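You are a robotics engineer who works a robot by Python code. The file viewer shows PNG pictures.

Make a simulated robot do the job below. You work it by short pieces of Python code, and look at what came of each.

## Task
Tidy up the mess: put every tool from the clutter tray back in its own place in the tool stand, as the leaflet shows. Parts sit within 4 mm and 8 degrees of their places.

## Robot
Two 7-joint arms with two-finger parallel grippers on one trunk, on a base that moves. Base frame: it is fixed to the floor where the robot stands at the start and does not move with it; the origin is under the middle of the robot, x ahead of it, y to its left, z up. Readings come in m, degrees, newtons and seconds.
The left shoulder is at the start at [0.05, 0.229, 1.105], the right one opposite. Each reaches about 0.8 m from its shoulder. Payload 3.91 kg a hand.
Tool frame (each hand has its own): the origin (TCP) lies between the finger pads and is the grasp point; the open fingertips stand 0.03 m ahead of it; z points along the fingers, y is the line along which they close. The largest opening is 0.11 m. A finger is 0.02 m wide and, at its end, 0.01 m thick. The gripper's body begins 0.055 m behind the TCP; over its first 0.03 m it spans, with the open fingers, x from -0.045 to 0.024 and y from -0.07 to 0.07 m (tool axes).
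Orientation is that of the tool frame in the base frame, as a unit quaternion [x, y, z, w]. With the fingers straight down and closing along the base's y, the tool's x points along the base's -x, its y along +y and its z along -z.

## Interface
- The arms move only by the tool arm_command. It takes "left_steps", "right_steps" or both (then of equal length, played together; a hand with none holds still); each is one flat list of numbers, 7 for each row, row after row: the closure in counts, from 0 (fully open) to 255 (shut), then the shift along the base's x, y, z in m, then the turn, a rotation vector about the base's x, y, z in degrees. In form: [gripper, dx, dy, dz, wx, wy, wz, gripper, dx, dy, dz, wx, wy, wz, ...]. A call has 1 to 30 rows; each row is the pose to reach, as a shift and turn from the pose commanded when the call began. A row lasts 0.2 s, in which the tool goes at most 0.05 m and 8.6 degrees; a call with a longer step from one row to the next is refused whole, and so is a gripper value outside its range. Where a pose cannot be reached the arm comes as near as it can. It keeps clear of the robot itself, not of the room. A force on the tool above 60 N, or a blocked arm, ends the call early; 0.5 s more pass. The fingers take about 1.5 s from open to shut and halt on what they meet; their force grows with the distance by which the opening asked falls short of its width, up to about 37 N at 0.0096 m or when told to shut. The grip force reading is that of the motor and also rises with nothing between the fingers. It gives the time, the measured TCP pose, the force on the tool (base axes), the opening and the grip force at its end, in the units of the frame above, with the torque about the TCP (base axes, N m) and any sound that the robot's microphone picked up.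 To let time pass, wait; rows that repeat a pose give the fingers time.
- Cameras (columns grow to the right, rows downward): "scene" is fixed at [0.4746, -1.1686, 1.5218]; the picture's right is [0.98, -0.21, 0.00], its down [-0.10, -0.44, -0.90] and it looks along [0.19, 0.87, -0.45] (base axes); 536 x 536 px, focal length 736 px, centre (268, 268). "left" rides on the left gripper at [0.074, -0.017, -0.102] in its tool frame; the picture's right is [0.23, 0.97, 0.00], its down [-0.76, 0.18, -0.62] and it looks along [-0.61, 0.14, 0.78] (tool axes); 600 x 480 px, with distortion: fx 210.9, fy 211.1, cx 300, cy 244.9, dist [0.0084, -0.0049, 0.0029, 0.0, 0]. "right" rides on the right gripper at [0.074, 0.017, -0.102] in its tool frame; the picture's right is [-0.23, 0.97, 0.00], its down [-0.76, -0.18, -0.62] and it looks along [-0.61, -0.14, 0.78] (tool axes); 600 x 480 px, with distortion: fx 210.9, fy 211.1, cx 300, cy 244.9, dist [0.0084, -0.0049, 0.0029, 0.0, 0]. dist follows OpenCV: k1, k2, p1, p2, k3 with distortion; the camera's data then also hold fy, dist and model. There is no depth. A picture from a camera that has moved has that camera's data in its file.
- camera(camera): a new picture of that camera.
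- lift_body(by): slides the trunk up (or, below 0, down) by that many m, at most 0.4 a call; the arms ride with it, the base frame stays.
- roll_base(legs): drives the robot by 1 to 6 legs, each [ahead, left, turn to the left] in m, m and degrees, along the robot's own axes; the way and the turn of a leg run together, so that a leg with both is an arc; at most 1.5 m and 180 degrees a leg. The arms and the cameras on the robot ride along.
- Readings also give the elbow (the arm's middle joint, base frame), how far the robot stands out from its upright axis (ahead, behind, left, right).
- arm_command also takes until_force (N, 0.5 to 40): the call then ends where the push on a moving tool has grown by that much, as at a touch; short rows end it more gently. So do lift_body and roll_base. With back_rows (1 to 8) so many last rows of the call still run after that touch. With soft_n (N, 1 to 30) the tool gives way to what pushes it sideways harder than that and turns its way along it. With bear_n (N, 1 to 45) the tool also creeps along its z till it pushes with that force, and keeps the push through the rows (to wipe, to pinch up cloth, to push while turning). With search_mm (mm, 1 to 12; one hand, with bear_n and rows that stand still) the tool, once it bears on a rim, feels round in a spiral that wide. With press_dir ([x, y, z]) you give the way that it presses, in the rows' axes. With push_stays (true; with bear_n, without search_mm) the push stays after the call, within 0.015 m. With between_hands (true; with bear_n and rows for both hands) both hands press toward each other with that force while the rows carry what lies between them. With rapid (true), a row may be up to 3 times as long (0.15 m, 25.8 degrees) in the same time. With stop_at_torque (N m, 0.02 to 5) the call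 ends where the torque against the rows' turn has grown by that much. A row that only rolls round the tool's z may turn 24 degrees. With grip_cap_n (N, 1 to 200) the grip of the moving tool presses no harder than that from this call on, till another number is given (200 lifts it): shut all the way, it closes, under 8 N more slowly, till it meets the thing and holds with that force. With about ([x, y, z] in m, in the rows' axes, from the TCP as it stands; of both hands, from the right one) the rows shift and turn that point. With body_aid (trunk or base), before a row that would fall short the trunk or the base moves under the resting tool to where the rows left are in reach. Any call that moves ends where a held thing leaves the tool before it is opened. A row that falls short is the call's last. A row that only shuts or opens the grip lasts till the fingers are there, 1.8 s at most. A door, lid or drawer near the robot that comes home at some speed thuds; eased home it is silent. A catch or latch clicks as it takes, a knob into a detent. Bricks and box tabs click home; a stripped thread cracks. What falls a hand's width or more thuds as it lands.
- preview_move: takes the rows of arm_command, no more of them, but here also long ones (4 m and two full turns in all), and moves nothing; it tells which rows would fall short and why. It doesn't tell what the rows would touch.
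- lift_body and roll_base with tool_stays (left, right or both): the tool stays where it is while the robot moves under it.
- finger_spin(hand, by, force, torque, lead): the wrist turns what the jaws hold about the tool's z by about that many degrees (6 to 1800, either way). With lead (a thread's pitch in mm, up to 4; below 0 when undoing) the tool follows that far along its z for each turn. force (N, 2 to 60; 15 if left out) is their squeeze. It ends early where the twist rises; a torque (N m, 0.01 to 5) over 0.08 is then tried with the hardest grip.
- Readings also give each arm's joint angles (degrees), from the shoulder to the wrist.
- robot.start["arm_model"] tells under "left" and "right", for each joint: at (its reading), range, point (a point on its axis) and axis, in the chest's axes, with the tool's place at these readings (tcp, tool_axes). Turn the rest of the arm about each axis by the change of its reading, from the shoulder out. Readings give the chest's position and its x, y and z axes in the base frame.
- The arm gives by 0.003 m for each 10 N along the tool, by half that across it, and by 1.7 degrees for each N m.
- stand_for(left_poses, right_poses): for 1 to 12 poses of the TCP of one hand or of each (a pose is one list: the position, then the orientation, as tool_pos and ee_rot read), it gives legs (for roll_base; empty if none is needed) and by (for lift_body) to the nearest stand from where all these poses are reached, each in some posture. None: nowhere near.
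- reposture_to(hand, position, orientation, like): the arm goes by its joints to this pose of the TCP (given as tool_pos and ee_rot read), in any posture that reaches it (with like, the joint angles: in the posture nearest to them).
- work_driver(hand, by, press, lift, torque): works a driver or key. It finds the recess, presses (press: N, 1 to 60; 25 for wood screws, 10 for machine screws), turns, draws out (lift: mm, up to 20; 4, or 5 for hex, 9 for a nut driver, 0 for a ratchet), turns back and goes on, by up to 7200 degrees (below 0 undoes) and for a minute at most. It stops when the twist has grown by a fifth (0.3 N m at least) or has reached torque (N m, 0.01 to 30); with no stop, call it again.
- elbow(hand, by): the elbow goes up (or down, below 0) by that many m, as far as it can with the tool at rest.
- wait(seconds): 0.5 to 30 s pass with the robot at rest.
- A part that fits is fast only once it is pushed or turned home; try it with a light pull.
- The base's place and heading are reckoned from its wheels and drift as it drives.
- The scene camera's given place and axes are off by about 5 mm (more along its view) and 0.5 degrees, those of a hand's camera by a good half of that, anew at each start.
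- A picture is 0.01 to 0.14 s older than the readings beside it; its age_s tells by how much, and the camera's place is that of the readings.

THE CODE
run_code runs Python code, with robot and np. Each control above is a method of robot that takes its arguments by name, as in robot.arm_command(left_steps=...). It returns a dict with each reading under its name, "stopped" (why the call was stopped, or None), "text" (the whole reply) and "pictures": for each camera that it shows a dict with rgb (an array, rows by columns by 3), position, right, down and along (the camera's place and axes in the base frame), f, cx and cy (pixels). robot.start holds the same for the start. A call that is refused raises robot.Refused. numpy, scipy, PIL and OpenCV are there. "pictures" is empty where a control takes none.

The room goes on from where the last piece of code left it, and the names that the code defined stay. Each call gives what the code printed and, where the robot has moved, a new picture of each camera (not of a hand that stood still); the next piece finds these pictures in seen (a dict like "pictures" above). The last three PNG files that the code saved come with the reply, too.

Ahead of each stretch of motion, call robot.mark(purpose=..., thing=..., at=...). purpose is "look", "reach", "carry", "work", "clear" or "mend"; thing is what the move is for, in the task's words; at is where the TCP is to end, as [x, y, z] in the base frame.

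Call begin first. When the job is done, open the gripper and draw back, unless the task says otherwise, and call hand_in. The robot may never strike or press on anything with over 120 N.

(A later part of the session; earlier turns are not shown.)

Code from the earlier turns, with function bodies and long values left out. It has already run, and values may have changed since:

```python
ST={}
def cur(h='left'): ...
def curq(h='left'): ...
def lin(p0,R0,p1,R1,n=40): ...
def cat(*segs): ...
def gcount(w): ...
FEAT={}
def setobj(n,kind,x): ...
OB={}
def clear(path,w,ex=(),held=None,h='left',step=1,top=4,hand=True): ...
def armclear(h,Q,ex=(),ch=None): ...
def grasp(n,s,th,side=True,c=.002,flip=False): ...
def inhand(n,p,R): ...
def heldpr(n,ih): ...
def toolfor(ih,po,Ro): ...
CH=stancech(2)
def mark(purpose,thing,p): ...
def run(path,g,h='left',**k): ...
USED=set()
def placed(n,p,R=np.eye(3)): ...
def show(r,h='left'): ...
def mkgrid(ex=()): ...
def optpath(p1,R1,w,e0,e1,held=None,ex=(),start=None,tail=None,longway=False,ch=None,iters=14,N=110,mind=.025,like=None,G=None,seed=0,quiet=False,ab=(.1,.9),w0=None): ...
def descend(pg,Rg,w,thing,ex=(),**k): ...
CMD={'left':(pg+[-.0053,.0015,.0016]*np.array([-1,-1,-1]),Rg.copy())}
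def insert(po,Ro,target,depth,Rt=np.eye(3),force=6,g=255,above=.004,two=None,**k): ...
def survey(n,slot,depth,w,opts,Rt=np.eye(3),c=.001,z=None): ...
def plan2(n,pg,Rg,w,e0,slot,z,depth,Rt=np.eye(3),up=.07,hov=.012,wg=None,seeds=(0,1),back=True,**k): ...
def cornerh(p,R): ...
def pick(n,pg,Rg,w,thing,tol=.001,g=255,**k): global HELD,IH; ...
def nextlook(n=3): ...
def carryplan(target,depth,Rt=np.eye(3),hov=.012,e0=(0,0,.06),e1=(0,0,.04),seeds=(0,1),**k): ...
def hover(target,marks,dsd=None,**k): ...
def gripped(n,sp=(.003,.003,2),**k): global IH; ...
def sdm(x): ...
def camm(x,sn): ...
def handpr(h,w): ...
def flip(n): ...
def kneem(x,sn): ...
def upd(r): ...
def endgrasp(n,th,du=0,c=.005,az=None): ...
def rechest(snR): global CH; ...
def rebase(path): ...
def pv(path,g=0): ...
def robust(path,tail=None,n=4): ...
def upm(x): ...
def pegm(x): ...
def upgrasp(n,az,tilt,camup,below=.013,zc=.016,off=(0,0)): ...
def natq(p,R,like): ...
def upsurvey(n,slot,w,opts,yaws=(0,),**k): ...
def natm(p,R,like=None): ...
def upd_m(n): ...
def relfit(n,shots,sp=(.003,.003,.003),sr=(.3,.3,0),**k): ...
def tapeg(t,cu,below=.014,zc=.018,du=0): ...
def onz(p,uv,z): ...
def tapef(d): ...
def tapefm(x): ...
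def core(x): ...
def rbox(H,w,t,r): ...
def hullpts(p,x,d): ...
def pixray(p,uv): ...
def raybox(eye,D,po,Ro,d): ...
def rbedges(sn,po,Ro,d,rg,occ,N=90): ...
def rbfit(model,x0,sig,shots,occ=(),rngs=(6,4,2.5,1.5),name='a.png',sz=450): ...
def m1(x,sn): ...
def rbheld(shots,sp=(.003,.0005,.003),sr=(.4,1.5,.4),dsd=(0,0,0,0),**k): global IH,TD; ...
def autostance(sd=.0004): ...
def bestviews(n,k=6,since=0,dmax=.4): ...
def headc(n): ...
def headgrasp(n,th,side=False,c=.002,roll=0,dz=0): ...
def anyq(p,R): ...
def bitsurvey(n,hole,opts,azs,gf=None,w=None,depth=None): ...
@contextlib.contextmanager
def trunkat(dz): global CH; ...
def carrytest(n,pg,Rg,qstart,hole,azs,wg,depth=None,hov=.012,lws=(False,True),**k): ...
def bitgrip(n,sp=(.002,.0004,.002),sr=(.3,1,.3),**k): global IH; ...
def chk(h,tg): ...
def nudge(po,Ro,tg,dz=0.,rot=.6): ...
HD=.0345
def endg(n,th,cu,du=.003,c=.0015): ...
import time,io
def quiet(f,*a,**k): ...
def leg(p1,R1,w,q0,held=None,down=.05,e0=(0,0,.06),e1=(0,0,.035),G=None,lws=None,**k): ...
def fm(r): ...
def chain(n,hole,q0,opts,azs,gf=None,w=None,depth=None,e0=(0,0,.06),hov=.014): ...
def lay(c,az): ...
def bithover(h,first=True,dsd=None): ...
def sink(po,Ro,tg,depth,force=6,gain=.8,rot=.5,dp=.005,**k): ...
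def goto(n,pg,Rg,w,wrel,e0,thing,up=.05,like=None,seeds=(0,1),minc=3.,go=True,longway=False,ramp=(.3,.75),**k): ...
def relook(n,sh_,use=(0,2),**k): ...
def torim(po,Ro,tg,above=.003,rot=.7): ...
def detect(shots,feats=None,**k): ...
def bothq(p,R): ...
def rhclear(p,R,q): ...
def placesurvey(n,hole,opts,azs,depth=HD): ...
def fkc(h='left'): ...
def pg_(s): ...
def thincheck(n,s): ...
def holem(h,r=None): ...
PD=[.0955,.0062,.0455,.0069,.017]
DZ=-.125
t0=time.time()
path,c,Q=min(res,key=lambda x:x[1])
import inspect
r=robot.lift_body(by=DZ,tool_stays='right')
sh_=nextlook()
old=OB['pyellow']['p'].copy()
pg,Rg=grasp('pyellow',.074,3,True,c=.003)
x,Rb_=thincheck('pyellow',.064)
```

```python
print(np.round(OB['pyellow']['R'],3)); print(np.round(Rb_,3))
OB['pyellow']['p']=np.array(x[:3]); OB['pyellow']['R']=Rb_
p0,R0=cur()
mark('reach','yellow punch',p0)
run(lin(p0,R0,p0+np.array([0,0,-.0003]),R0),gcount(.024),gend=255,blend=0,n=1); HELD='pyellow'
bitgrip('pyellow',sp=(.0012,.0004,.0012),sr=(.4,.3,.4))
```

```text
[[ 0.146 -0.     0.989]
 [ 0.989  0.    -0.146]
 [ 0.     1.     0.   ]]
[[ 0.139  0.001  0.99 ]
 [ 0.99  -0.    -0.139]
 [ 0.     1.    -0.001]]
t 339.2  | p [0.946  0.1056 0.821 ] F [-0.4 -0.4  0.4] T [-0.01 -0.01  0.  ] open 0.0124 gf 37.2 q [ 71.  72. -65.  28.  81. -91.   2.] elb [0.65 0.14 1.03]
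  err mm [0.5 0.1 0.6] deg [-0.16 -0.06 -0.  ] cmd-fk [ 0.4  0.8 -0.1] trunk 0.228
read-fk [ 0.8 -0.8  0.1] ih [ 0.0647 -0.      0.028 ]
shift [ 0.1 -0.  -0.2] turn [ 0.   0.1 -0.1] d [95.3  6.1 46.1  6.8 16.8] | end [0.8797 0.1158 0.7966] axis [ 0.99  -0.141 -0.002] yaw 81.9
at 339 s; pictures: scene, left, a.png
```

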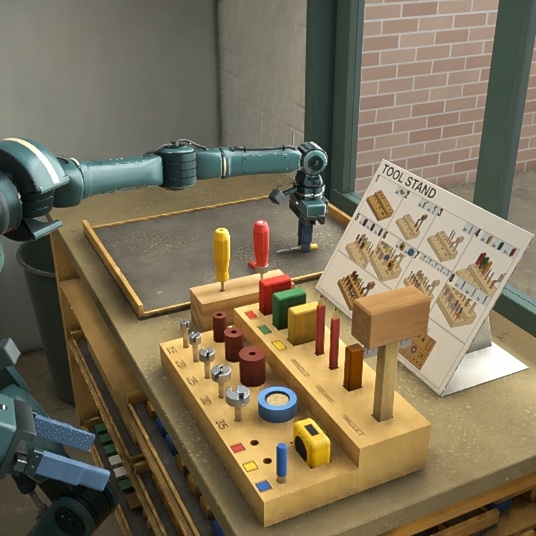

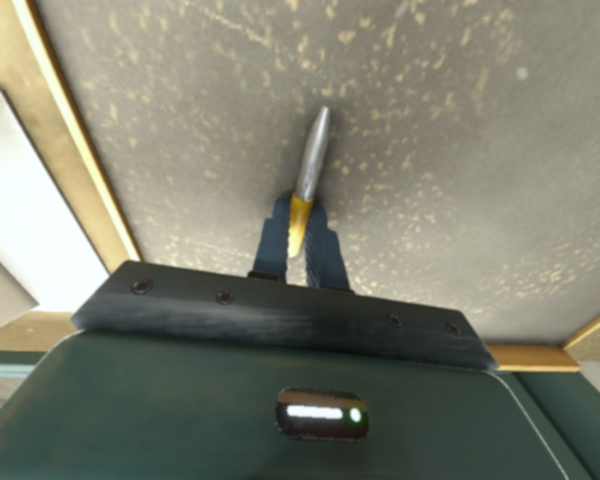

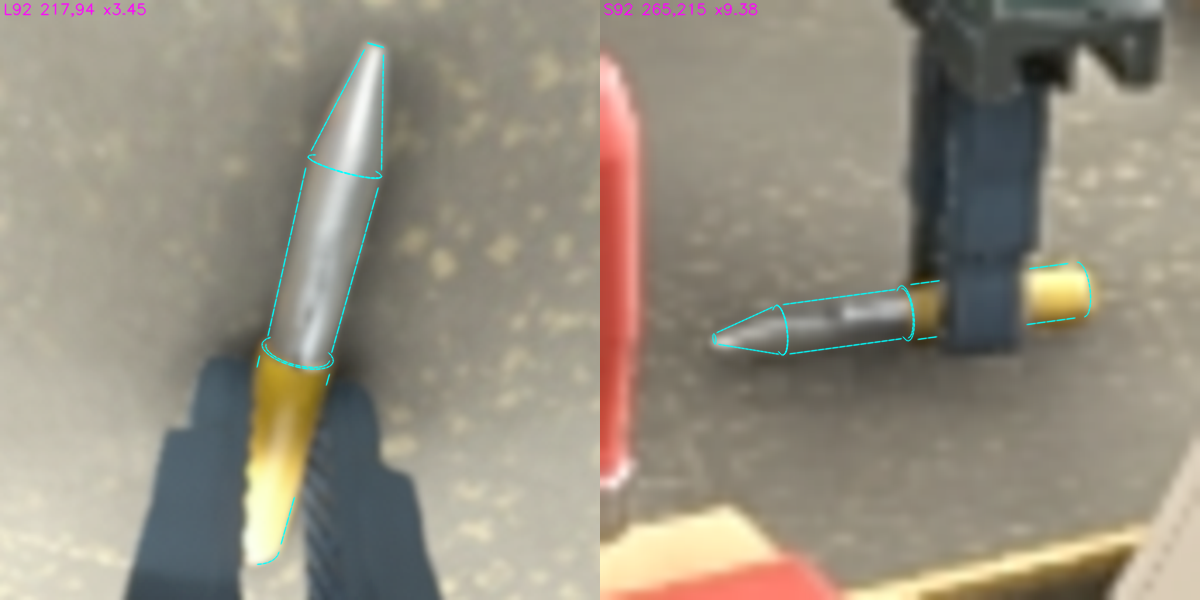

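```python
tgt=FEAT['py']['X']
path,ok=carryplan(tgt,HD,Rt=Rz(np.array(57.)),hov=.012,e0=(-.02,0,.05),e1=(-.003,.002,.04))
print(ok,np.round(tgt,4),HD)
```

```text
cost 29.1 rows 23 endq [  74.    2. -104.   70.   -7.  -93.  109.] margin [80. 25. 43. 22. 82. 12. 63.] mid clear 37 arm 23 ikerr 1.9 zmax 1.04
cost 28.6 rows 23 endq [  73.    2. -102.   70.   -9.  -93.  108.] margin [79. 25. 45. 22. 82. 14. 64.] mid clear 44 arm 22 ikerr 1.5 zmax 1.05
[(20.2, 'stand', 117, (65, 1, 28)), (21.1, 'b35', 117, (24, 60, -55)), (24.9, 'pblue', 117, (10, -16, 30)), (38.8, 'tape', 111, (65, 1, 29))]
every row is in reach
True [ 0.542  -0.5368  0.8238] 0.0345
at 339 s; pictures: scene
```

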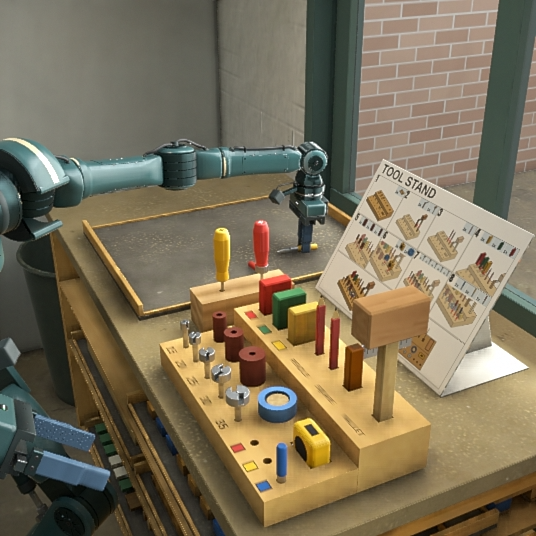

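```python
pe,Re=path[0][-1],path[1][-1]
pth2=lin(pe,Re,pe-np.array([0,0,.012+HD+.001]),Re)
print(clear(pth2,.0125,top=6))
print(np.round(pe,4),np.round(Re,3))
print(np.round(path[0][::12],3))
```

```text
[(9.3, 'stand', 39, (24, 52, -55)), (16.0, 'b35', 39, (-22, 60, -55)), (18.6, 'pblue', 22, (-10, -16, 30)), (27.7, 'table', 28, (86, -6, -96)), (31.9, 'tape', 39, (-10, 16, 30)), (63.1, 'roll', 36, (10, 21, 3))]
[ 0.5215 -0.5234  0.9019] [[-0.04   0.545  0.838]
 [ 0.029  0.839 -0.544]
 [-0.999  0.002 -0.05 ]]
[[ 0.945  0.106  0.821]
 [ 0.922  0.074  0.881]
 [ 0.896 -0.004  0.936]
 [ 0.86  -0.102  0.98 ]
 [ 0.811 -0.201  1.013]
 [ 0.754 -0.289  1.036]
 [ 0.696 -0.358  1.049]
 [ 0.636 -0.414  1.044]
 [ 0.58  -0.465  1.009]
 [ 0.536 -0.507  0.953]]
at 339 s; pictures: none, as the robot has not moved
```

```python
mark('carry','yellow punch',pe-np.array([0,0,.012+HD]))
run(path,255,dp=.04)
po,Ro,sh_=bithover('py')
```

```text
t 344.7  | p [ 0.5204 -0.5231  0.8994] F [ 0.6  0.7 -0.9] T [ 0.03 -0.02  0.  ] open 0.0124 gf 36.8 q [  78.    4. -100.   75.   -5.  -95.  104.] elb [ 0.53 -0.18  0.98]
  err mm [-0.8 -0.7 -2.1] deg [ 0.29 -0.19 -0.18] cmd-fk [0.8 0.7 2.1] trunk 0.228
R93 no marks
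L93 no marks
shift [0.5 0.9 1.3] turn [-0.  -0.1  0.1] d [95.3  6.1 46.1  6.8 16.8] | end [ 0.543  -0.5371  0.8332] axis [-0.006 -0.005  1.   ] yaw 56.9
off [ 1.1 -0.3  9.4]
at 345 s; pictures: scene, left, a.png, b.png
```

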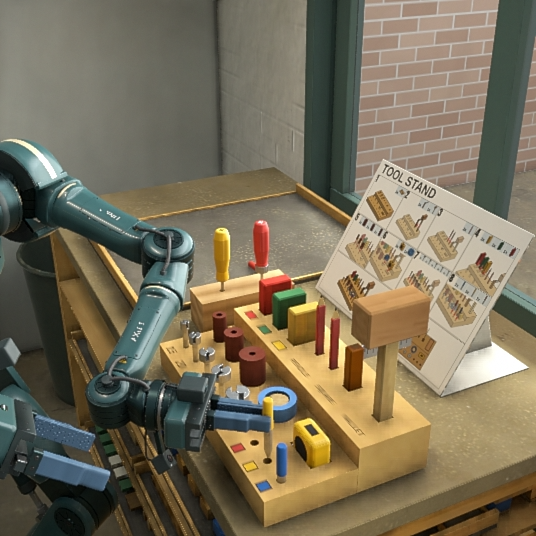

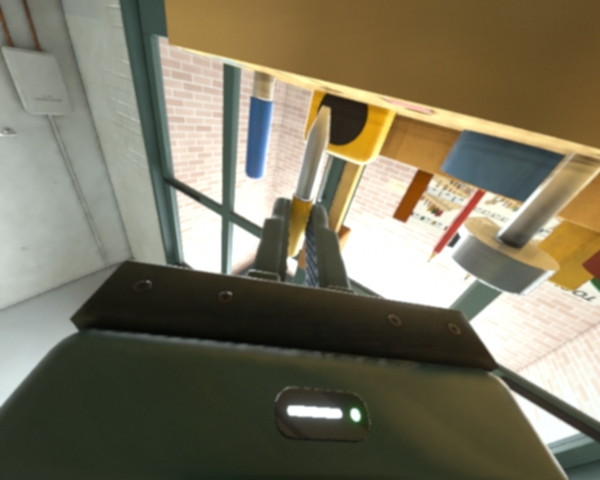

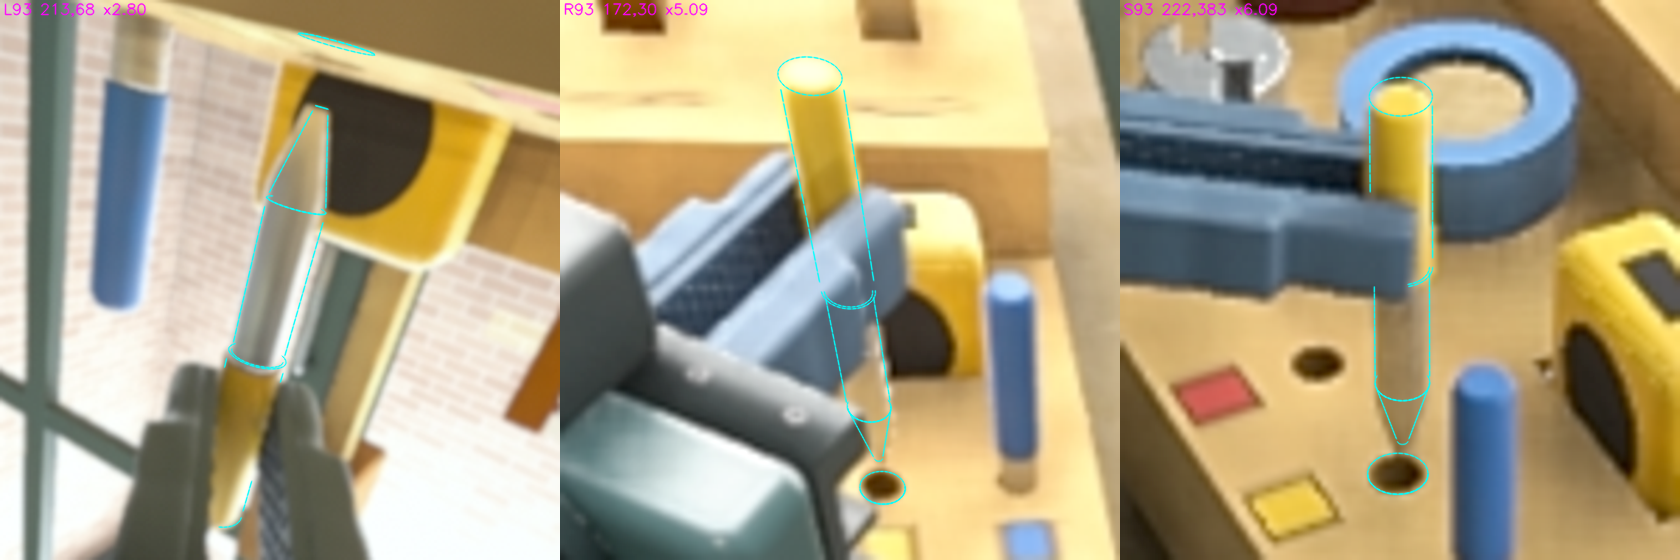

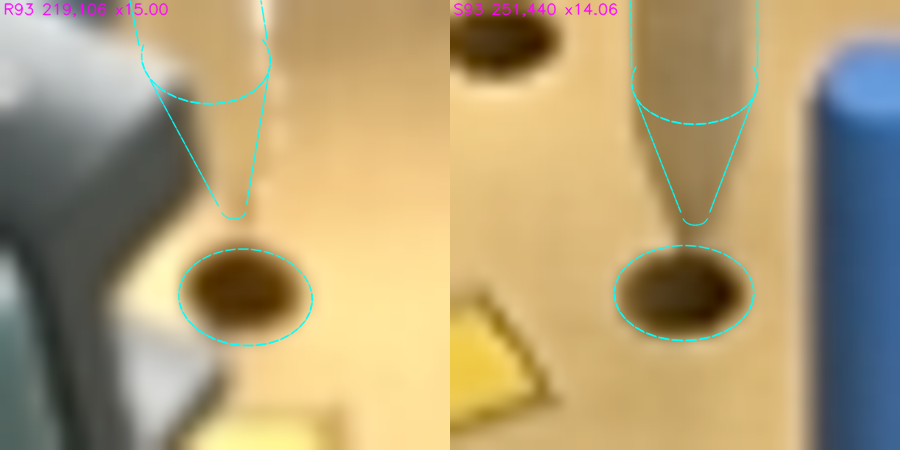

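```python
sink(po,Ro,tgt,HD+.001,force=7,rot=.7,gain=.7)
chk('py',tgt)
```

```text
t 347.2  | p [ 0.5218 -0.5227  0.8561] F [ 0.9  3.1 -0.2] T [ 0.05 -0.02  0.06] open 0.0124 gf 36.9 q [  73.    2. -102.   70.   -8.  -93.  108.] elb [ 0.52 -0.18  0.96]
  end rel. to rim [  0.9  -0.4 -35.9] F [ 0.9  3.1 -0.2]
R94 no marks
shift [-0.6 -0.4 -2.5] turn [0.  4.4 0.2] d [95.3  6.1 46.1  6.8 16.8] | end [ 0.5365 -0.5333  0.7886] axis [ 0.062 -0.052  0.997] yaw 57.1
[ -5.5   3.5 -35.2]
at 347 s; pictures: scene, left, a.png
```

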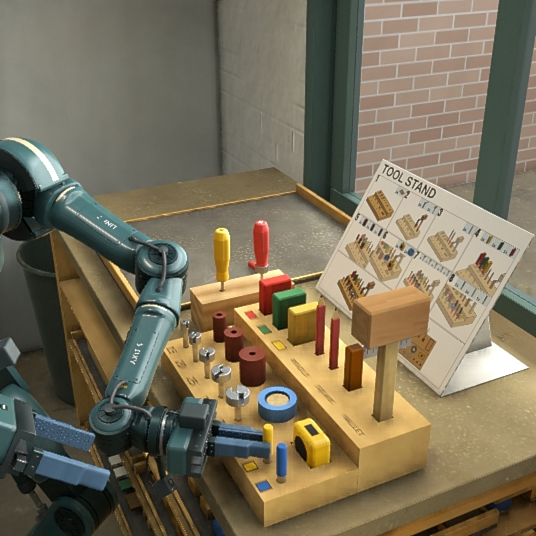

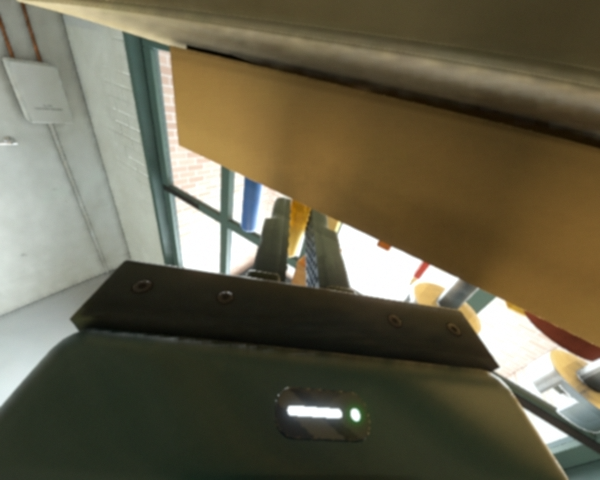

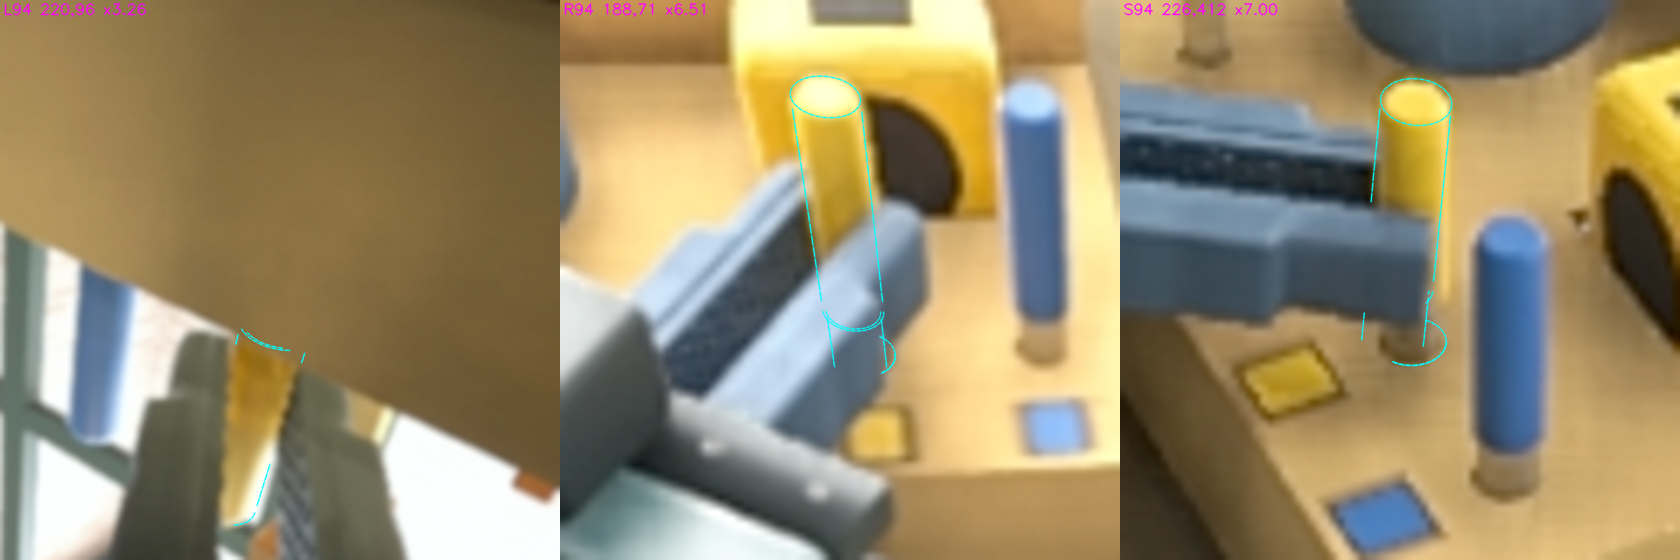

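```python
placed('pyellow',np.array([tgt[0],tgt[1],tgt[2]-.035]))
try: USED.add('py')
except Exception as e: print(e)
HELD=None
print(OB['pred'].keys()); print({k:(np.round(v,4) if isinstance(v,np.ndarray) else v) for k,v in OB['pred'].items() if k in('p','R','d','x','kind')})
print({k:(np.round(v,4) if isinstance(v,np.ndarray) else v) for k,v in OB['pyellow'].items() if k in('p','R','d','x','kind')})
print(PD, USED)
print(np.round(FEAT['pr']['X'],4))
```

```text
dict_keys(['kind', 'x', 'd', 'p', 'R'])
{'kind': 'punch', 'x': array([ 0.8143, -0.0078, 98.4679,  0.095 ,  0.0058,  0.0455,  0.0064,  0.0185]), 'd': array([0.095 , 0.0058, 0.0455, 0.0064, 0.0185]), 'p': array([ 0.8143, -0.0078,  0.7939]), 'R': array([[-0.9891,  0.    , -0.1473],
       [-0.1473,  0.    ,  0.9891],
       [ 0.    ,  1.    ,  0.    ]])}
{'kind': 'punch', 'x': array([ 0.8807,  0.1157, -8.4159,  0.0953,  0.0061,  0.0461,  0.0068,  0.0168]), 'd': array([0.0953, 0.0061, 0.0461, 0.0068, 0.0168]), 'p': array([ 0.542 , -0.5368,  0.7888]), 'R': array([[1., 0., 0.],
       [0., 1., 0.],
       [0., 0., 1.]])}
[0.0955, 0.0062, 0.0455, 0.0069, 0.017] {'mallet', 'red', 'yellow', 'h20', 'h15', 'h25', 'pen1', 'pen2', 'py', 'tape', 'square', 'green', 'h35', 'pb', 'h30'}
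[ 0.5417 -0.4946  0.8239]
at 347 s; pictures: none, as the robot has not moved
```

```python
setobj('pred','punch',np.array([.8143,-.0078,98.47]+list(PD)))
print(np.round(OB['pred']['p'],4))
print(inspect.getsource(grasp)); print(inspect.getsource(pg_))
import time;t0=time.time()
placesurvey('pred','pr',[(40,.082,True),(40,.082,False)],(-150,-130,-70,-50,-30,0))
print(time.time()-t0)
```

```text
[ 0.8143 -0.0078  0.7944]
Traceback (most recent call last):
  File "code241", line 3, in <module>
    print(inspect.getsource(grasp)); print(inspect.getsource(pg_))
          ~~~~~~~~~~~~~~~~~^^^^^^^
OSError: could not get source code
at 347 s; pictures: none, as the robot has not moved
```

```python
import time;t0=time.time()
placesurvey('pred','pr',[(40,.082,True),(40,.082,False)],(-150,-130,-70,-50,-30,0))
print(time.time()-t0)
for side in (True,False):
    p,R=grasp('pred',.082,40,side,c=.0015); print(side,np.round(p,4),np.round(R[:,2],2),np.round(R[:,0],2),[a[:2] for a in clear((p,R),.024,ex=['pred','table'],top=3)])
```

```text
pred 40 0.082 True az -150 [(0.8, 'penA'), (6.8, 'b35')]  | m36 [ 80  21 -75  43 124 -78 -79] rh223 arm3 | m40 [ 86  21 -92  43 -40  74  97] rh223 arm7
pred 40 0.082 True az -130 [(0.8, 'b35'), (8.4, 'dbig')]  | m54 [ 73  32 -69  69 108 -59 -49] rh218 arm-37 | m49 [ 89  34 -97  69 -47  47 122] rh218 arm6
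pred 40 0.082 True az -70 [(3.6, 'b35'), (27.0, 'pyellow')]  | m44 [ 69  30 -72 100  33 -68  55] rh158 arm-29 | m27 [ 103   28 -116  100 -136   48  -96] rh158 arm72
pred 40 0.082 True az -50 [(0.8, 'b35'), (20.4, 'pyellow')]  | m41 [  93   21 -103   95   40  -74   92] rh127 arm42 | m29 [ 102   19 -114   95 -134   68  -81] rh127 arm86
pred 40 0.082 True az -30 [(6.6, 'b35'), (15.0, 'pyellow')]  | m31 [ 100    8 -112   84   52  -83  109] rh94 arm111 | m31 [ 100    8 -112   84 -128   83  -71] rh94 arm111
pred 40 0.082 True az 0 [(14.4, 'pyellow'), (19.4, 'b35')]  | m15 [  93   -8 -108   53   59 -100  116] rh40 arm135 | m15 [  93   -8 -108   53 -121  100  -64] rh40 arm135
pred 40 0.082 False az -150 [(0.7, 'penA'), (6.8, 'b35')]  | m36 [ 80  21 -75  43 124 -78 101] rh223 arm3 | m40 [ 86  21 -92  43 -40  74 -83] rh223 arm7
pred 40 0.082 False az -130 [(0.8, 'b35'), (20.2, 'pyellow')]  | m44 [ 80  34 -83  69 119 -53 127] rh218 arm-21 | m56 [ 83  34 -88  69 -56  51 -54] rh218 arm-13
pred 40 0.082 False az -70 [(3.6, 'b35'), (13.3, 'b30')]  | m44 [  69   30  -72  100   33  -68 -125] rh158 arm-29 | m27 [ 103   28 -116  100 -136   48   84] rh158 arm72
pred 40 0.082 False az -50 [(0.8, 'b35'), (20.4, 'pyellow')]  | m41 [  93   21 -103   95   40  -74  -88] rh127 arm42 | m29 [ 102   19 -114   95 -134   68   99] rh127 arm86
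pred 40 0.082 False az -30 [(6.6, 'b35'), (15.0, 'pyellow')]  | m31 [ 100    8 -112   84   52  -83  -71] rh94 arm111 | m31 [ 100    8 -112   84 -128   83  109] rh94 arm111
pred 40 0.082 False az 0 [(14.4, 'pyellow'), (19.4, 'b35')]  | m15 [  93   -8 -108   53   59 -100  -64] rh40 arm135 | m15 [  93   -8 -108   53 -121  100  116] rh40 arm135
0.7574896812438965
True [0.8005 0.0848 0.8184] [ 0.09 -0.64 -0.77] [ 0.11 -0.76  0.64] [(68.6, 'rim')]
False [0.8005 0.0848 0.8184] [ 0.09 -0.64 -0.77] [-0.11  0.76 -0.64] [(68.6, 'rim')]
at 347 s; pictures: none, as the robot has not moved
```

```python
for th in (50,55,60):
  for side in (True,):
    p,R=grasp('pred',.082,th,side,c=.0015); print(th,side,np.round(p,4),np.round(R[:,2],2),np.round(R[:,0],2),[a[:2] for a in clear((p,R),.024,ex=['pred'],top=3)])
placesurvey('pred','pr',[(40,.084,True),(50,.084,True),(56,.086,True)],(-160,-140,-110,-80,-60,-40,-30,-20,-10))
```

```text
50 True [0.7998 0.0897 0.8159] [ 0.11 -0.76 -0.64] [ 0.09 -0.64  0.77] [(1.5, 'table'), (71.3, 'rim')]
55 True [0.7994 0.0919 0.8144] [ 0.12 -0.81 -0.57] [ 0.08 -0.57  0.82] [(1.5, 'table'), (72.9, 'rim')]
60 True [0.7991 0.0941 0.8127] [ 0.13 -0.86 -0.5 ] [ 0.07 -0.49  0.87] [(1.5, 'table'), (74.5, 'rim')]
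pred 40 0.084 True az -160 [(0.6, 'penA'), (11.8, 'b35')] 
pred 40 0.084 True az -140 [(3.1, 'b35'), (10.8, 'penB')]  | m46 [ 75  27 -70  58 115 -68 -64] rh219 arm-25 | m51 [ 86  29 -92  58 -44  60 110] rh219 arm2
pred 40 0.084 True az -110 [(4.4, 'b35'), (7.2, 'dbig')]  | m57 [ 66  36 -63  86  80 -52 -13] rh207 arm-37 | m20 [ 108   32 -127   86  -46   17  149] rh207 arm70
pred 40 0.084 True az -80 [(6.7, 'b35'), (27.7, 'b25')]  | m44 [ 69  34 -71  99  42 -60  43] rh168 arm-27 | m32 [ 101   33 -113   99 -132   40 -112] rh168 arm55
pred 40 0.084 True az -60 [(2.8, 'b35'), (23.9, 'pyellow')]  | m45 [ 87  27 -95  98  37 -69  79] rh146 arm6 | m28 [ 106   22 -119   98 -135   56  -85] rh146 arm95
pred 40 0.084 True az -40 [(3.0, 'b35'), (17.3, 'pyellow')]  | m36 [  98   15 -109   91   47  -78  103] rh108 arm84 | m33 [ 101   14 -113   91 -131   76  -75] rh108 arm97
pred 40 0.084 True az -30 [(6.6, 'b35'), (15.0, 'pyellow')]  | m31 [ 100    8 -112   84   53  -83  109] rh94 arm112 | m31 [ 100    8 -112   84 -127   83  -71] rh94 arm112
pred 40 0.084 True az -20 [(11.6, 'b35'), (13.7, 'pyellow')]  | m25 [  99    3 -111   76   56  -89  113] rh76 arm129 | m25 [  99    3 -111   76 -124   89  -67] rh76 arm129
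pred 40 0.084 True az -10 [(13.7, 'pyellow'), (16.6, 'b35')]  | m20 [  97   -3 -111   66   60  -94  115] rh55 arm140 | m20 [  97   -3 -111   66 -120   94  -65] rh55 arm140
pred 50 0.084 True az -160 [(5.2, 'penA'), (12.6, 'b35')]  | m23 [ 84   9 -72  26 112 -91 -88] rh225 arm40 | m23 [ 84   9 -72  26 -68  91  92] rh225 arm40
pred 50 0.084 True az -140 [(5.3, 'b35'), (17.1, 'pyellow')]  | m46 [ 85  26 -83  57 117 -68 -60] rh219 arm4 | m48 [ 89  26 -92  57 -55  65 118] rh219 arm19
pred 50 0.084 True az -110 [(10.5, 'b35'), (26.8, 'pyellow')]  | m57 [ 86  34 -88  82  93 -50  -9] rh198 arm5 | m15 [ 112   27 -129   82  -49   28  156] rh198 arm99
pred 50 0.084 True az -80 [(12.3, 'b35'), (29.1, 'pyellow')]  | m51 [ 80  31 -79  93  57 -64  40] rh166 arm-19 | m40 [  96   31 -102   93 -114   51 -131] rh166 arm45
pred 50 0.084 True az -60 [(7.0, 'b35'), (23.9, 'pyellow')]  | m47 [ 93  25 -97  92  54 -68  72] rh146 arm36 | m41 [  99   24 -105   92 -122   63 -104] rh146 arm64
pred 50 0.084 True az -40 [(5.3, 'b35'), (17.3, 'pyellow')]  | m37 [  98   15 -104   86   58  -77   93] rh113 arm81 | m37 [  98   15 -104   86 -122   77  -87] rh113 arm81
pred 50 0.084 True az -30 [(7.7, 'b35'), (15.0, 'pyellow')]  | m33 [ 100   10 -107   80   62  -81  101] rh103 arm105 | m33 [ 100   10 -107   80 -118   81  -79] rh103 arm105
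pred 50 0.084 True az -20 [(12.4, 'b35'), (13.7, 'pyellow')]  | m28 [  99    5 -107   73   64  -87  106] rh78 arm121 | m28 [  99    5 -107   73 -116   87  -74] rh78 arm121
pred 50 0.084 True az -10 [(13.7, 'pyellow'), (17.7, 'b35')]  | m23 [  97    0 -107   64   66  -92  110] rh61 arm138 | m23 [  97    0 -107   64 -114   92  -70] rh61 arm138
pred 56 0.086 True az -160 [(10.1, 'penA'), (13.6, 'pyellow')]  | m27 [ 90  10 -92  30 126 -87 -87] rh224 arm44 | m27 [ 90  10 -92  30 -54  87  93] rh224 arm44
pred 56 0.086 True az -140 [(10.2, 'b35'), (17.1, 'pyellow')]  | m44 [ 89  24 -88  56 116 -70 -57] rh219 arm23 | m46 [ 91  24 -92  56 -60  69 123] rh219 arm31
pred 56 0.086 True az -110 [(14.3, 'b35'), (26.8, 'pyellow')]  | m54 [ 88  31 -88  78  93 -57  -9] rh193 arm13 | m15 [ 114   23 -132   78  -45   34  157] rh193 arm111
pred 56 0.086 True az -80 [(16.4, 'b35'), (29.1, 'pyellow')]  | m52 [ 91  29 -92  88  70 -61  40] rh165 arm26 | m35 [ 103   27 -110   88 -101   50 -136] rh165 arm80
pred 56 0.086 True az -60 [(11.6, 'b35'), (23.9, 'pyellow')]  | m45 [  97   23 -100   88   65  -67   67] rh146 arm59 | m45 [  97   23 -100   88 -115   67 -113] rh146 arm59
pred 56 0.086 True az -40 [(10.2, 'b35'), (17.3, 'pyellow')]  | m37 [  99   15 -103   82   66  -77   87] rh120 arm87 | m37 [  99   15 -103   82 -114   77  -93] rh120 arm87
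pred 56 0.086 True az -30 [(11.6, 'b35'), (15.0, 'pyellow')]  | m33 [ 101   10 -107   77   69  -80   96] rh102 arm110 | m33 [ 101   10 -107   77 -111   80  -84] rh102 arm110
pred 56 0.086 True az -20 [(13.7, 'pyellow'), (14.9, 'b35')]  | m28 [ 100    6 -106   70   71  -85  102] rh77 arm123 | m28 [ 100    6 -106   70 -109   85  -78] rh77 arm123
pred 56 0.086 True az -10 [(13.7, 'pyellow'), (18.5, 'b35')]  | m24 [  99    1 -106   63   72  -90  107] rh61 arm138 | m24 [  99    1 -106   63 -108   90  -73] rh61 arm138
at 347 s; pictures: none, as the robot has not moved
```

```python
t0=time.time()
res=chain('pred','pr',curq(),[(56,True)],(-155,-140,-110,-80,-60,-30),gf=pg_(.086),w=.024,e0=(-.025,.015,.05))
print(time.time()-t0)
print([(round(a[0],1),)+a[1:4] for a in res])
```

```text
pred 56 True pick c41 r29 m17(j6) [ 102  121 -118   84  147  -55   90] [(77.0, 'rim')]
     az -155 c42 r35 m16(j5) LW [ 90  15 -90  38 124 -82 -79] [(12.2, 'b35')]
     az -140 c41 r33 m17(j5) LW [ 93  23 -98  56 125 -66 -59] [(9.8, 'b35')]
     az -110 c37 r31 m17(j5) LW [  99   30 -106   78  107  -47  -11] [(14.2, 'b35')]
     az -80 c36 r29 m17(j5) [ 95  29 -98  88  73 -58  41] [(16.5, 'b35')]
     az -60 c34 r26 m17(j5) [ 90  24 -91  88  60 -72  64] [(11.5, 'b35')]
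     az -30 c32 r24 m17(j5) [ 94  12 -97  77  61 -86  93] [(10.8, 'b35')]
45.4045135974884
[(np.float64(72.7), 56, True, -30), (np.float64(74.9), 56, True, -60), (np.float64(76.9), 56, True, -80), (np.float64(78.3), 56, True, -110), (np.float64(82.0), 56, True, -140), (np.float64(83.4), 56, True, -155)]
at 347 s; pictures: none, as the robot has not moved
```

```python
pg,Rg=grasp('pred',.086,56,True,c=.003)
print(np.round(pg,4))
```

```text
[0.7988 0.0963 0.8156]
at 347 s; pictures: none, as the robot has not moved
```

```python
path,_=goto('pred',pg,Rg,.024,.023,(-.025,.015,.05),'yellow punch',up=.045,go=False,like=np.array([102,121,-118,84,147,-55,90.]))
```

```text
cost 40.1 rows 29 endq [ 101.  121. -118.   84.  147.  -55.   90.] margin [69. 21. 29. 18. 17. 16. 53.] mid clear 51 arm 20 ikerr 2.9 zmax 1.10
cost 40.2 rows 29 endq [ 102.  121. -118.   84.  146.  -56.   91.] margin [68. 23. 29. 16. 18. 15. 45.] mid clear 39 arm 23 ikerr 3.0 zmax 1.08
[(3.2, 'pyellow', 3, (-10, 12, 30)), (10.2, 'stand', 0, (24, 60, -55)), (14.2, 'pblue', 0, (-10, -22, 30))] [(39.4, 'pred', 88, (-10, -12, 30)), (52.2, 'sd', 52, (-10, 22, 30))] every row is in reach
[[0.521, -0.524, 0.855], [0.51, -0.516, 0.931], [0.534, -0.5, 1.015], [0.587, -0.442, 1.073], [0.654, -0.34, 1.095], [0.71, -0.223, 1.093], [0.737, -0.118, 1.079], [0.75, -0.031, 1.047], [0.768, 0.037, 0.988], [0.789, 0.082, 0.914]]
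NOT RUN
at 347 s; pictures: scene
```

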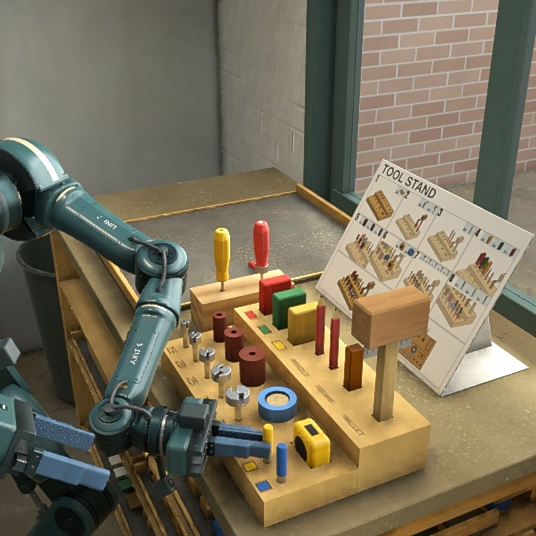

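```python
pre=pg+[0,0,.045];G=mkgrid()
res=[optpath(pre,Rg,.026,np.array((-.025,.015,.05)),np.array([0,0,.035]),tail=lin(pre,Rg,pg,Rg,4),G=G,seed=s_,like=np.array([102,121,-118,84,147,-55,90.])) for s_ in (0,1)]
path,c,Q=min(res,key=lambda x:x[1])
print(len(Q))
for i in range(0,len(Q),max(1,len(Q)//12)):
    print(i,Q[i].round().astype(int),armclear('left',Q[i])[:2])
print(clear((path[0][:30],path[1][:30]),.026,top=4),clear((path[0][30:],path[1][30:]),.026,step=2,top=3),pv(cat(path,lin(pre,Rg,pg,Rg))))
```

```text
cost 37.5 rows 29 endq [ 101.  121. -118.   84.  147.  -55.   90.] margin [69. 23. 29. 15. 17. 13. 52.] mid clear 44 arm 21 ikerr 2.9 zmax 1.09
cost 38.2 rows 29 endq [ 102.  121. -118.   84.  147.  -56.   90.] margin [68. 21. 29. 21. 17. 16. 52.] mid clear 38 arm 19 ikerr 2.9 zmax 1.11
48
0 [  73    2 -102   70   -8  -93  108] [(21, 'b15'), (25, 'b20')]
4 [ 80   6 -99  82  -4 -99 101] [(54, 'b15'), (57, 'b20')]
8 [ 86  15 -90  93   4 -99  97] [(40, 'sd'), (100, 'b15')]
12 [  89   29  -78  107   15 -100   96] [(19, 'sd'), (130, 'red')]
16 [  86   48  -64  121   32 -102  101] [(53, 'sd'), (152, 'block')]
20 [ 80  71 -48 129  56 -96 110] [(130, 'sd'), (183, 'rim')]
24 [ 75  96 -44 126  80 -80 118] [(193, 'sd'), (198, 'rim')]
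28 [ 77 112 -54 119 102 -67 120] [(211, 'rim'), (217, 'sd')]
32 [ 81 121 -69 111 119 -61 117] [(209, 'rim'), (228, 'table')]
36 [ 87 124 -86 101 134 -58 111] [(192, 'rim'), (215, 'table')]
40 [  93  123 -100   91  143  -59  102] [(167, 'rim'), (173, 'table')]
44 [  96  122 -108   88  145  -58   96] [(137, 'table'), (151, 'rim')]
[(5.0, 'pyellow', 0, (-10, 13, 23)), (10.2, 'stand', 0, (24, 60, -55)), (13.3, 'pblue', 0, (-10, -23, 30)), (17.1, 'b35', 0, (-14, 60, -55))] [(39.7, 'pred', 88, (-10, -13, 30)), (43.2, 'sd', 44, (3, 23, 30)), (98.1, 'rim', 88, (-3, 23, 30))] every row is in reach
at 347 s; pictures: scene
```

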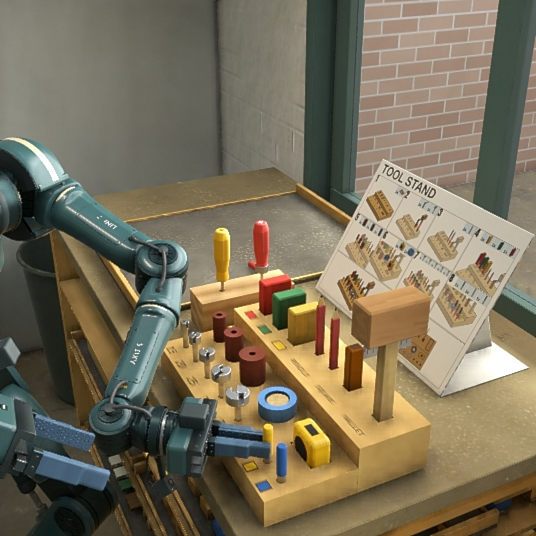

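```python
with trunkat(.09):
    res=chain('pred','pr',curq(),[(56,True)],(-80,-55,-28),gf=pg_(.086),w=.024,e0=(0,0,.04))
    a=leg(pg+[0,0,.045],Rg,.024,curq(),e0=(0,0,.04),G=mkgrid())
    print(fm(a))
    r_=optpath(pre,Rg,.026,np.array((0,0,.04)),np.array([0,0,.035]),start=curq(),tail=lin(pre,Rg,pg,Rg,4),G=G,seed=0)
    Q=r_[2]
    for i in range(0,len(Q),4): print(i,Q[i].round().astype(int),armclear('left',Q[i])[:2])
p0,R0=fkc()
print(clear(lin(p0,R0,p0+[0,0,.09],R0),.026,top=4))
```

```text
pred 56 True pick c37 r26 m5(j3) [ 120  119 -142   74  150  -54   78] [(77.0, 'rim')]
     az -80 c37 r28 m5(j3) [  98   23 -120   85   72  -39   52] [(16.5, 'b35')]
     az -55 c36 r26 m5(j3) [  98   16 -118   84   63  -55   83] [(10.5, 'b35')]
     az -28 c34 r24 m5(j3) [  98    4 -121   73   71  -68  104] [(11.2, 'b35')]
c38 r26 m4(j3) [ 122  120 -143   73  148  -54   79]
cost 36.7 rows 28 endq [ 126.  123. -140.   74.  139.  -57.   84.] margin [44. 22.  7. 13. 25. 20. 38.] mid clear 38 arm 30 ikerr 2.4 zmax 1.06
0 [  73    2 -102   70   -8  -93  108] [(102, 'b20'), (103, 'b25')]
4 [  76    9 -101   80   -7  -95  105] [(89, 'sd'), (113, 'b20')]
8 [  78   24 -100   96   -7  -93  109] [(51, 'sd'), (113, 'b20')]
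12 [ 79  44 -97 113  -5 -86 115] [(57, 'sd'), (124, 'b20')]
16 [ 81  64 -91 125   7 -77 120] [(90, 'sd'), (174, 'b15')]
20 [ 85  82 -84 131  31 -71 126] [(137, 'sd'), (229, 'red')]
24 [ 88  98 -80 130  57 -67 132] [(176, 'sd'), (278, 'rim')]
28 [ 91 113 -82 124  80 -58 133] [(209, 'sd'), (273, 'rim')]
32 [ 95 123 -93 114 105 -51 121] [(239, 'sd'), (259, 'rim')]
36 [ 104  125 -108   99  126  -54  106] [(225, 'rim'), (240, 'table')]
40 [ 113  124 -122   85  136  -58   96] [(172, 'table'), (189, 'rim')]
44 [ 118  123 -129   80  138  -58   90] [(137, 'table'), (172, 'rim')]
[(5.0, 'pyellow', 0, (-10, 13, 23)), (10.2, 'stand', 0, (24, 60, -55)), (13.3, 'pblue', 0, (-10, -23, 30)), (17.1, 'b35', 0, (-14, 60, -55))]
at 347 s; pictures: none, as the robot has not moved
```

```python
q00=curq()
for dz,th in ((.06,56),(.08,48),(.06,48)):
  with trunkat(dz):
    pg_t,Rg_t=grasp('pred',.085,th,True,c=.003);pre_t=pg_t+[0,0,.045]
    r_=optpath(pre_t,Rg_t,.026,np.array((0,0,.04)),np.array([0,0,.035]),start=q00,tail=lin(pre_t,Rg_t,pg_t,Rg_t,4),G=G,seed=0)
    Q=r_[2];print(dz,th,'min arm',min(armclear('left',q)[0] for q in Q[2:]))
    ih=inhand('pred',pg_t,Rg_t);ph,Rh=toolfor(ih,FEAT['pr']['X']+[0,0,.012],Rz(np.array(-22+90.)))
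    r2=optpath(ph,Rh,.0125,np.array((0,0,.06)),np.array([0,0,.04]),held=heldpr('pred',ih),start=Q[-1],tail=lin(ph,Rh,ph-[0,0,.047],Rh,4),G=mkgrid(['pred']),seed=0)
    print('   carry min arm',min(armclear('left',q)[0] for q in r2[2]),[a[:2] for a in clear((ph-[0,0,.047],Rh),.024,ex=['pred'],top=3)])
```

```text
cost 34.3 rows 26 endq [ 111.  118. -133.   78.  151.  -53.   81.] margin [59. 24. 14. 14. 13. 17. 36.] mid clear 40 arm 20 ikerr 2.9 zmax 1.06
0.06 56 min arm (18, 'sd')
cost 30.4 rows 23 endq [  98.    4. -115.   71.   71.  -76.  106.] margin [59. 27. 14. 49. 13. 34. 66.] mid clear 29 arm 30 ikerr 0.8 zmax 1.05
   carry min arm (92, 'table') [(12.6, 'b35'), (14.1, 'pyellow'), (38.7, 'stand')]
cost 33.8 rows 25 endq [ 104.  114. -132.   80.  147.  -47.   85.] margin [66. 25. 15. 13. 17. 14. 34.] mid clear 40 arm 30 ikerr 2.6 zmax 1.07
0.08 48 min arm (36, 'sd')
cost 30.3 rows 23 endq [  89.    4. -110.   72.   54.  -83.  110.] margin [66. 27. 15. 40. 17. 27. 48.] mid clear 30 arm 30 ikerr 1.0 zmax 1.04
   carry min arm (116, 'table') [(10.7, 'b35'), (14.1, 'pyellow'), (36.5, 'stand')]
cost 33.8 rows 26 endq [  99.  115. -126.   82.  147.  -48.   88.] margin [71. 25. 21. 16. 17. 15. 42.] mid clear 40 arm 21 ikerr 1.9 zmax 1.06
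0.06 48 min arm (18, 'sd')
cost 30.4 rows 23 endq [  87.    6. -102.   73.   50.  -88.  106.] margin [71. 29. 21. 46. 17. 22. 55.] mid clear 30 arm 30 ikerr 1.4 zmax 1.06
   carry min arm (110, 'sd') [(10.7, 'b35'), (14.1, 'pyellow'), (36.5, 'stand')]
at 347 s; pictures: none, as the robot has not moved
```

```python
p0,R0=fkc()
mark('clear','yellow punch',p0+[0,0,.08])
r=upd(robot.arm_command(left_steps=[gcount(.026),0,0,0,0,0,0]));show(r)
assert ST['left_opening']>.022
r=robot.lift_body(by=.08,tool_stays='right'); upd(r); CMD['left']=None
print(r['stopped'],np.round(cur()[0],4),np.round(curq(),1),CH[0])
pg,Rg=grasp('pred',.085,49,True,c=.003)
path,_=goto('pred',pg,Rg,.024,.026,(0,0,.04),'yellow punch',up=.045,go=False,like=np.array([104,114,-132,80,147,-47,85.]))
```

```text
t 347.7  | p [ 0.5204 -0.5241  0.8546] F [-0.3  0.1  0. ] T [-0.01  0.01  0.  ] open 0.0257 gf 0.1 q [  73.    2. -102.   70.   -8.  -93.  108.] elb [ 0.52 -0.18  0.96]
None [ 0.5198 -0.524   0.9357] [  73.9    2.  -103.    70.1   -6.8  -93.1  107.7] [ 0.139  -0.0235  1.132 ]
cost 33.9 rows 25 endq [ 104.  115. -132.   80.  149.  -48.   85.] margin [66. 25. 15. 17. 15. 17. 41.] mid clear 43 arm 30 ikerr 2.0 zmax 1.06
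cost 34.1 rows 26 endq [ 104.  115. -132.   80.  148.  -48.   85.] margin [66. 25. 15. 16. 16. 16. 42.] mid clear 43 arm 30 ikerr 2.0 zmax 1.06
[(40.3, 'pyellow', 0, (10, 13, 30)), (41.5, 'pblue', 0, (10, -23, 30)), (42.1, 'b35', 0, (24, 60, -55))] [(39.7, 'pred', 88, (-10, -13, 30)), (41.3, 'sd', 44, (-10, 23, 30))] every row is in reach
[[0.522, -0.525, 0.935], [0.543, -0.498, 0.971], [0.591, -0.433, 0.993], [0.642, -0.348, 1.018], [0.684, -0.258, 1.046], [0.715, -0.169, 1.063], [0.735, -0.087, 1.058], [0.751, -0.016, 1.028], [0.771, 0.042, 0.975], [0.791, 0.08, 0.912]]
NOT RUN
at 350 s; pictures: scene, left
```

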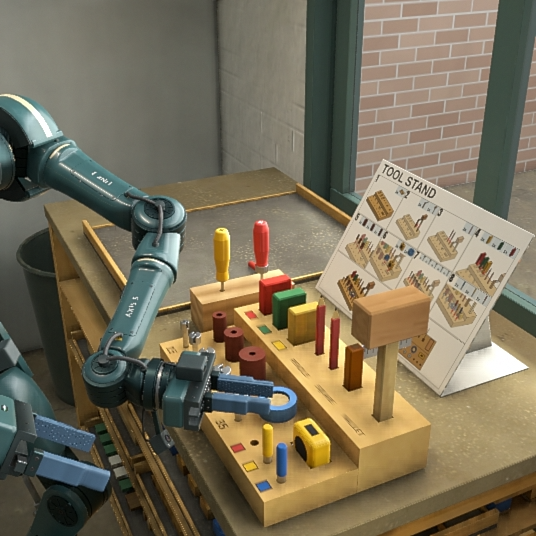

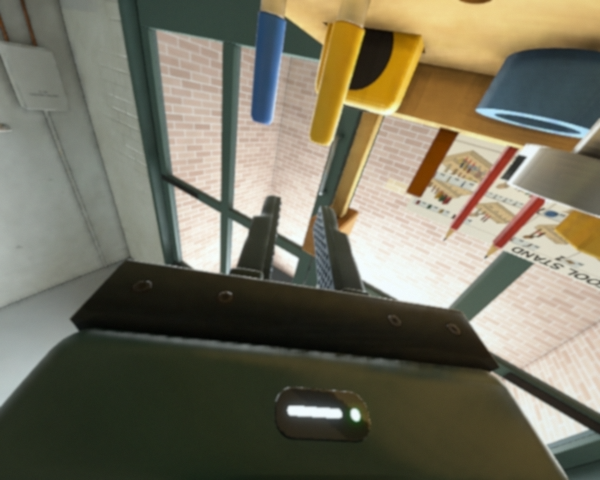

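```python
mark('reach','red punch',pg)
r=run(path,(gcount(.026),gcount(.024),.3,.75))
sh_=nextlook();print('read-fk',((cur()[0]-fkc()[0])*1e3).round(1))
relook('pred',sh_,use=(0,))
```

```text
t 355.0  | p [0.7987 0.0928 0.8619] F [ 0.3 -0.6  0. ] T [0.01 0.03 0.02] open 0.0237 gf 0.0 q [  97.  117. -120.   85.  144.  -50.   92.] elb [0.52 0.33 1.11]
  err mm [-0.7 -0.5 -1.3] deg [-0.17 -0.02  0.34] cmd-fk [0.7 0.5 1.3] trunk 0.148
read-fk [0.  1.1 0.4]
fit [ 0.8115 -0.0078 96.9504  0.0955  0.0062  0.0455  0.0069  0.017 ] sd [0.0002 0.0002 0.226  0.     0.     0.     0.     0.    ] {'L95': (81, 0.42)}
[-2.8  0.  -1.5]
at 355 s; pictures: scene, left, a.png
```

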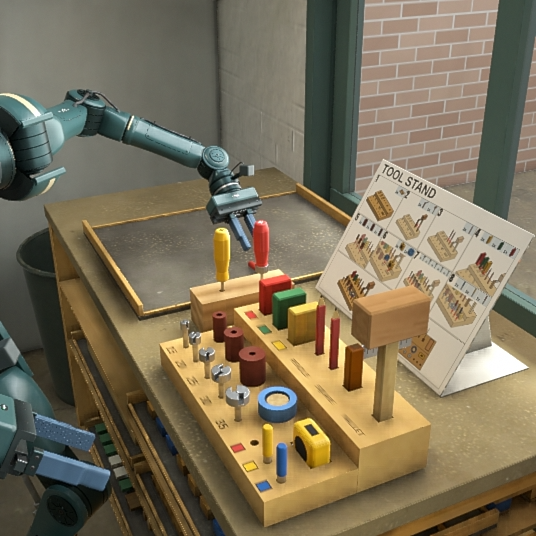

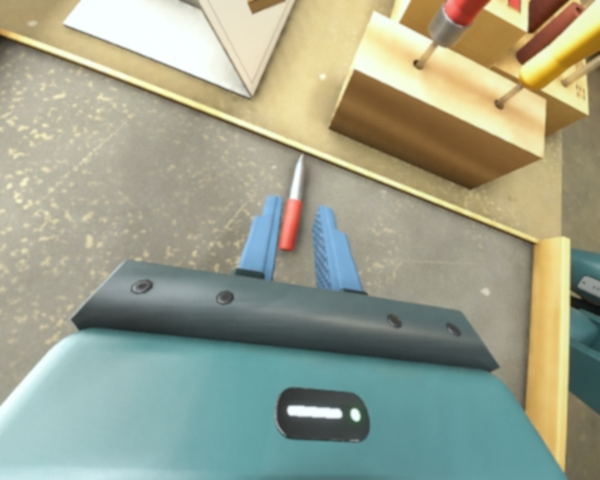

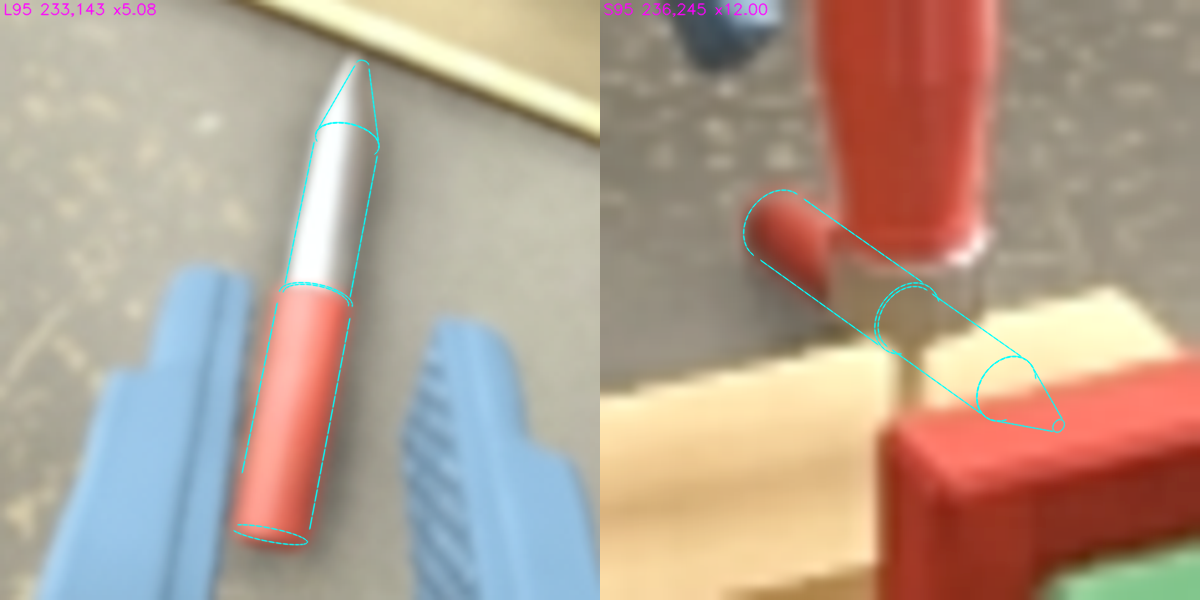

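```python
pg,Rg=grasp('pred',.085,49,True,c=.003)
print(np.round(pg,4))
descend(pg,Rg,.024,'red punch',ex=['table'],quiet=True)
print(np.round(cur()[0],4),np.round(curq(),1))
x,Rb_=thincheck('pred',.08)
```

```text
[0.7993 0.0926 0.8177]
[(5.1, 'pred', 72, (-10, -12, 30)), (75.4, 'rim', 76, (10, 22, 30))]

  err mm [-0.5  1.1  0.5] deg [ 0.05 -0.14  0.2 ] cmd-fk [ 0.9 -0.8  0.2] trunk 0.148
[0.7984 0.0943 0.8183] [ 104.3  114.1 -132.5   79.1  149.3  -49.2   82.8]
fit [ 0.8112 -0.0087  0.7933 -0.0559 -0.0068 -0.0918] sd [0.0002 0.0003 0.0005 0.1903 0.1999 0.154 ] {'L96': (87, 0.39)}
apparent shift [-0.4 -0.9 -1.1]
axis at s in tool [-3.7  0.1 33.8] dir [-0.657 -0.005 -0.754]
at 356 s; pictures: scene, left, a.png
```

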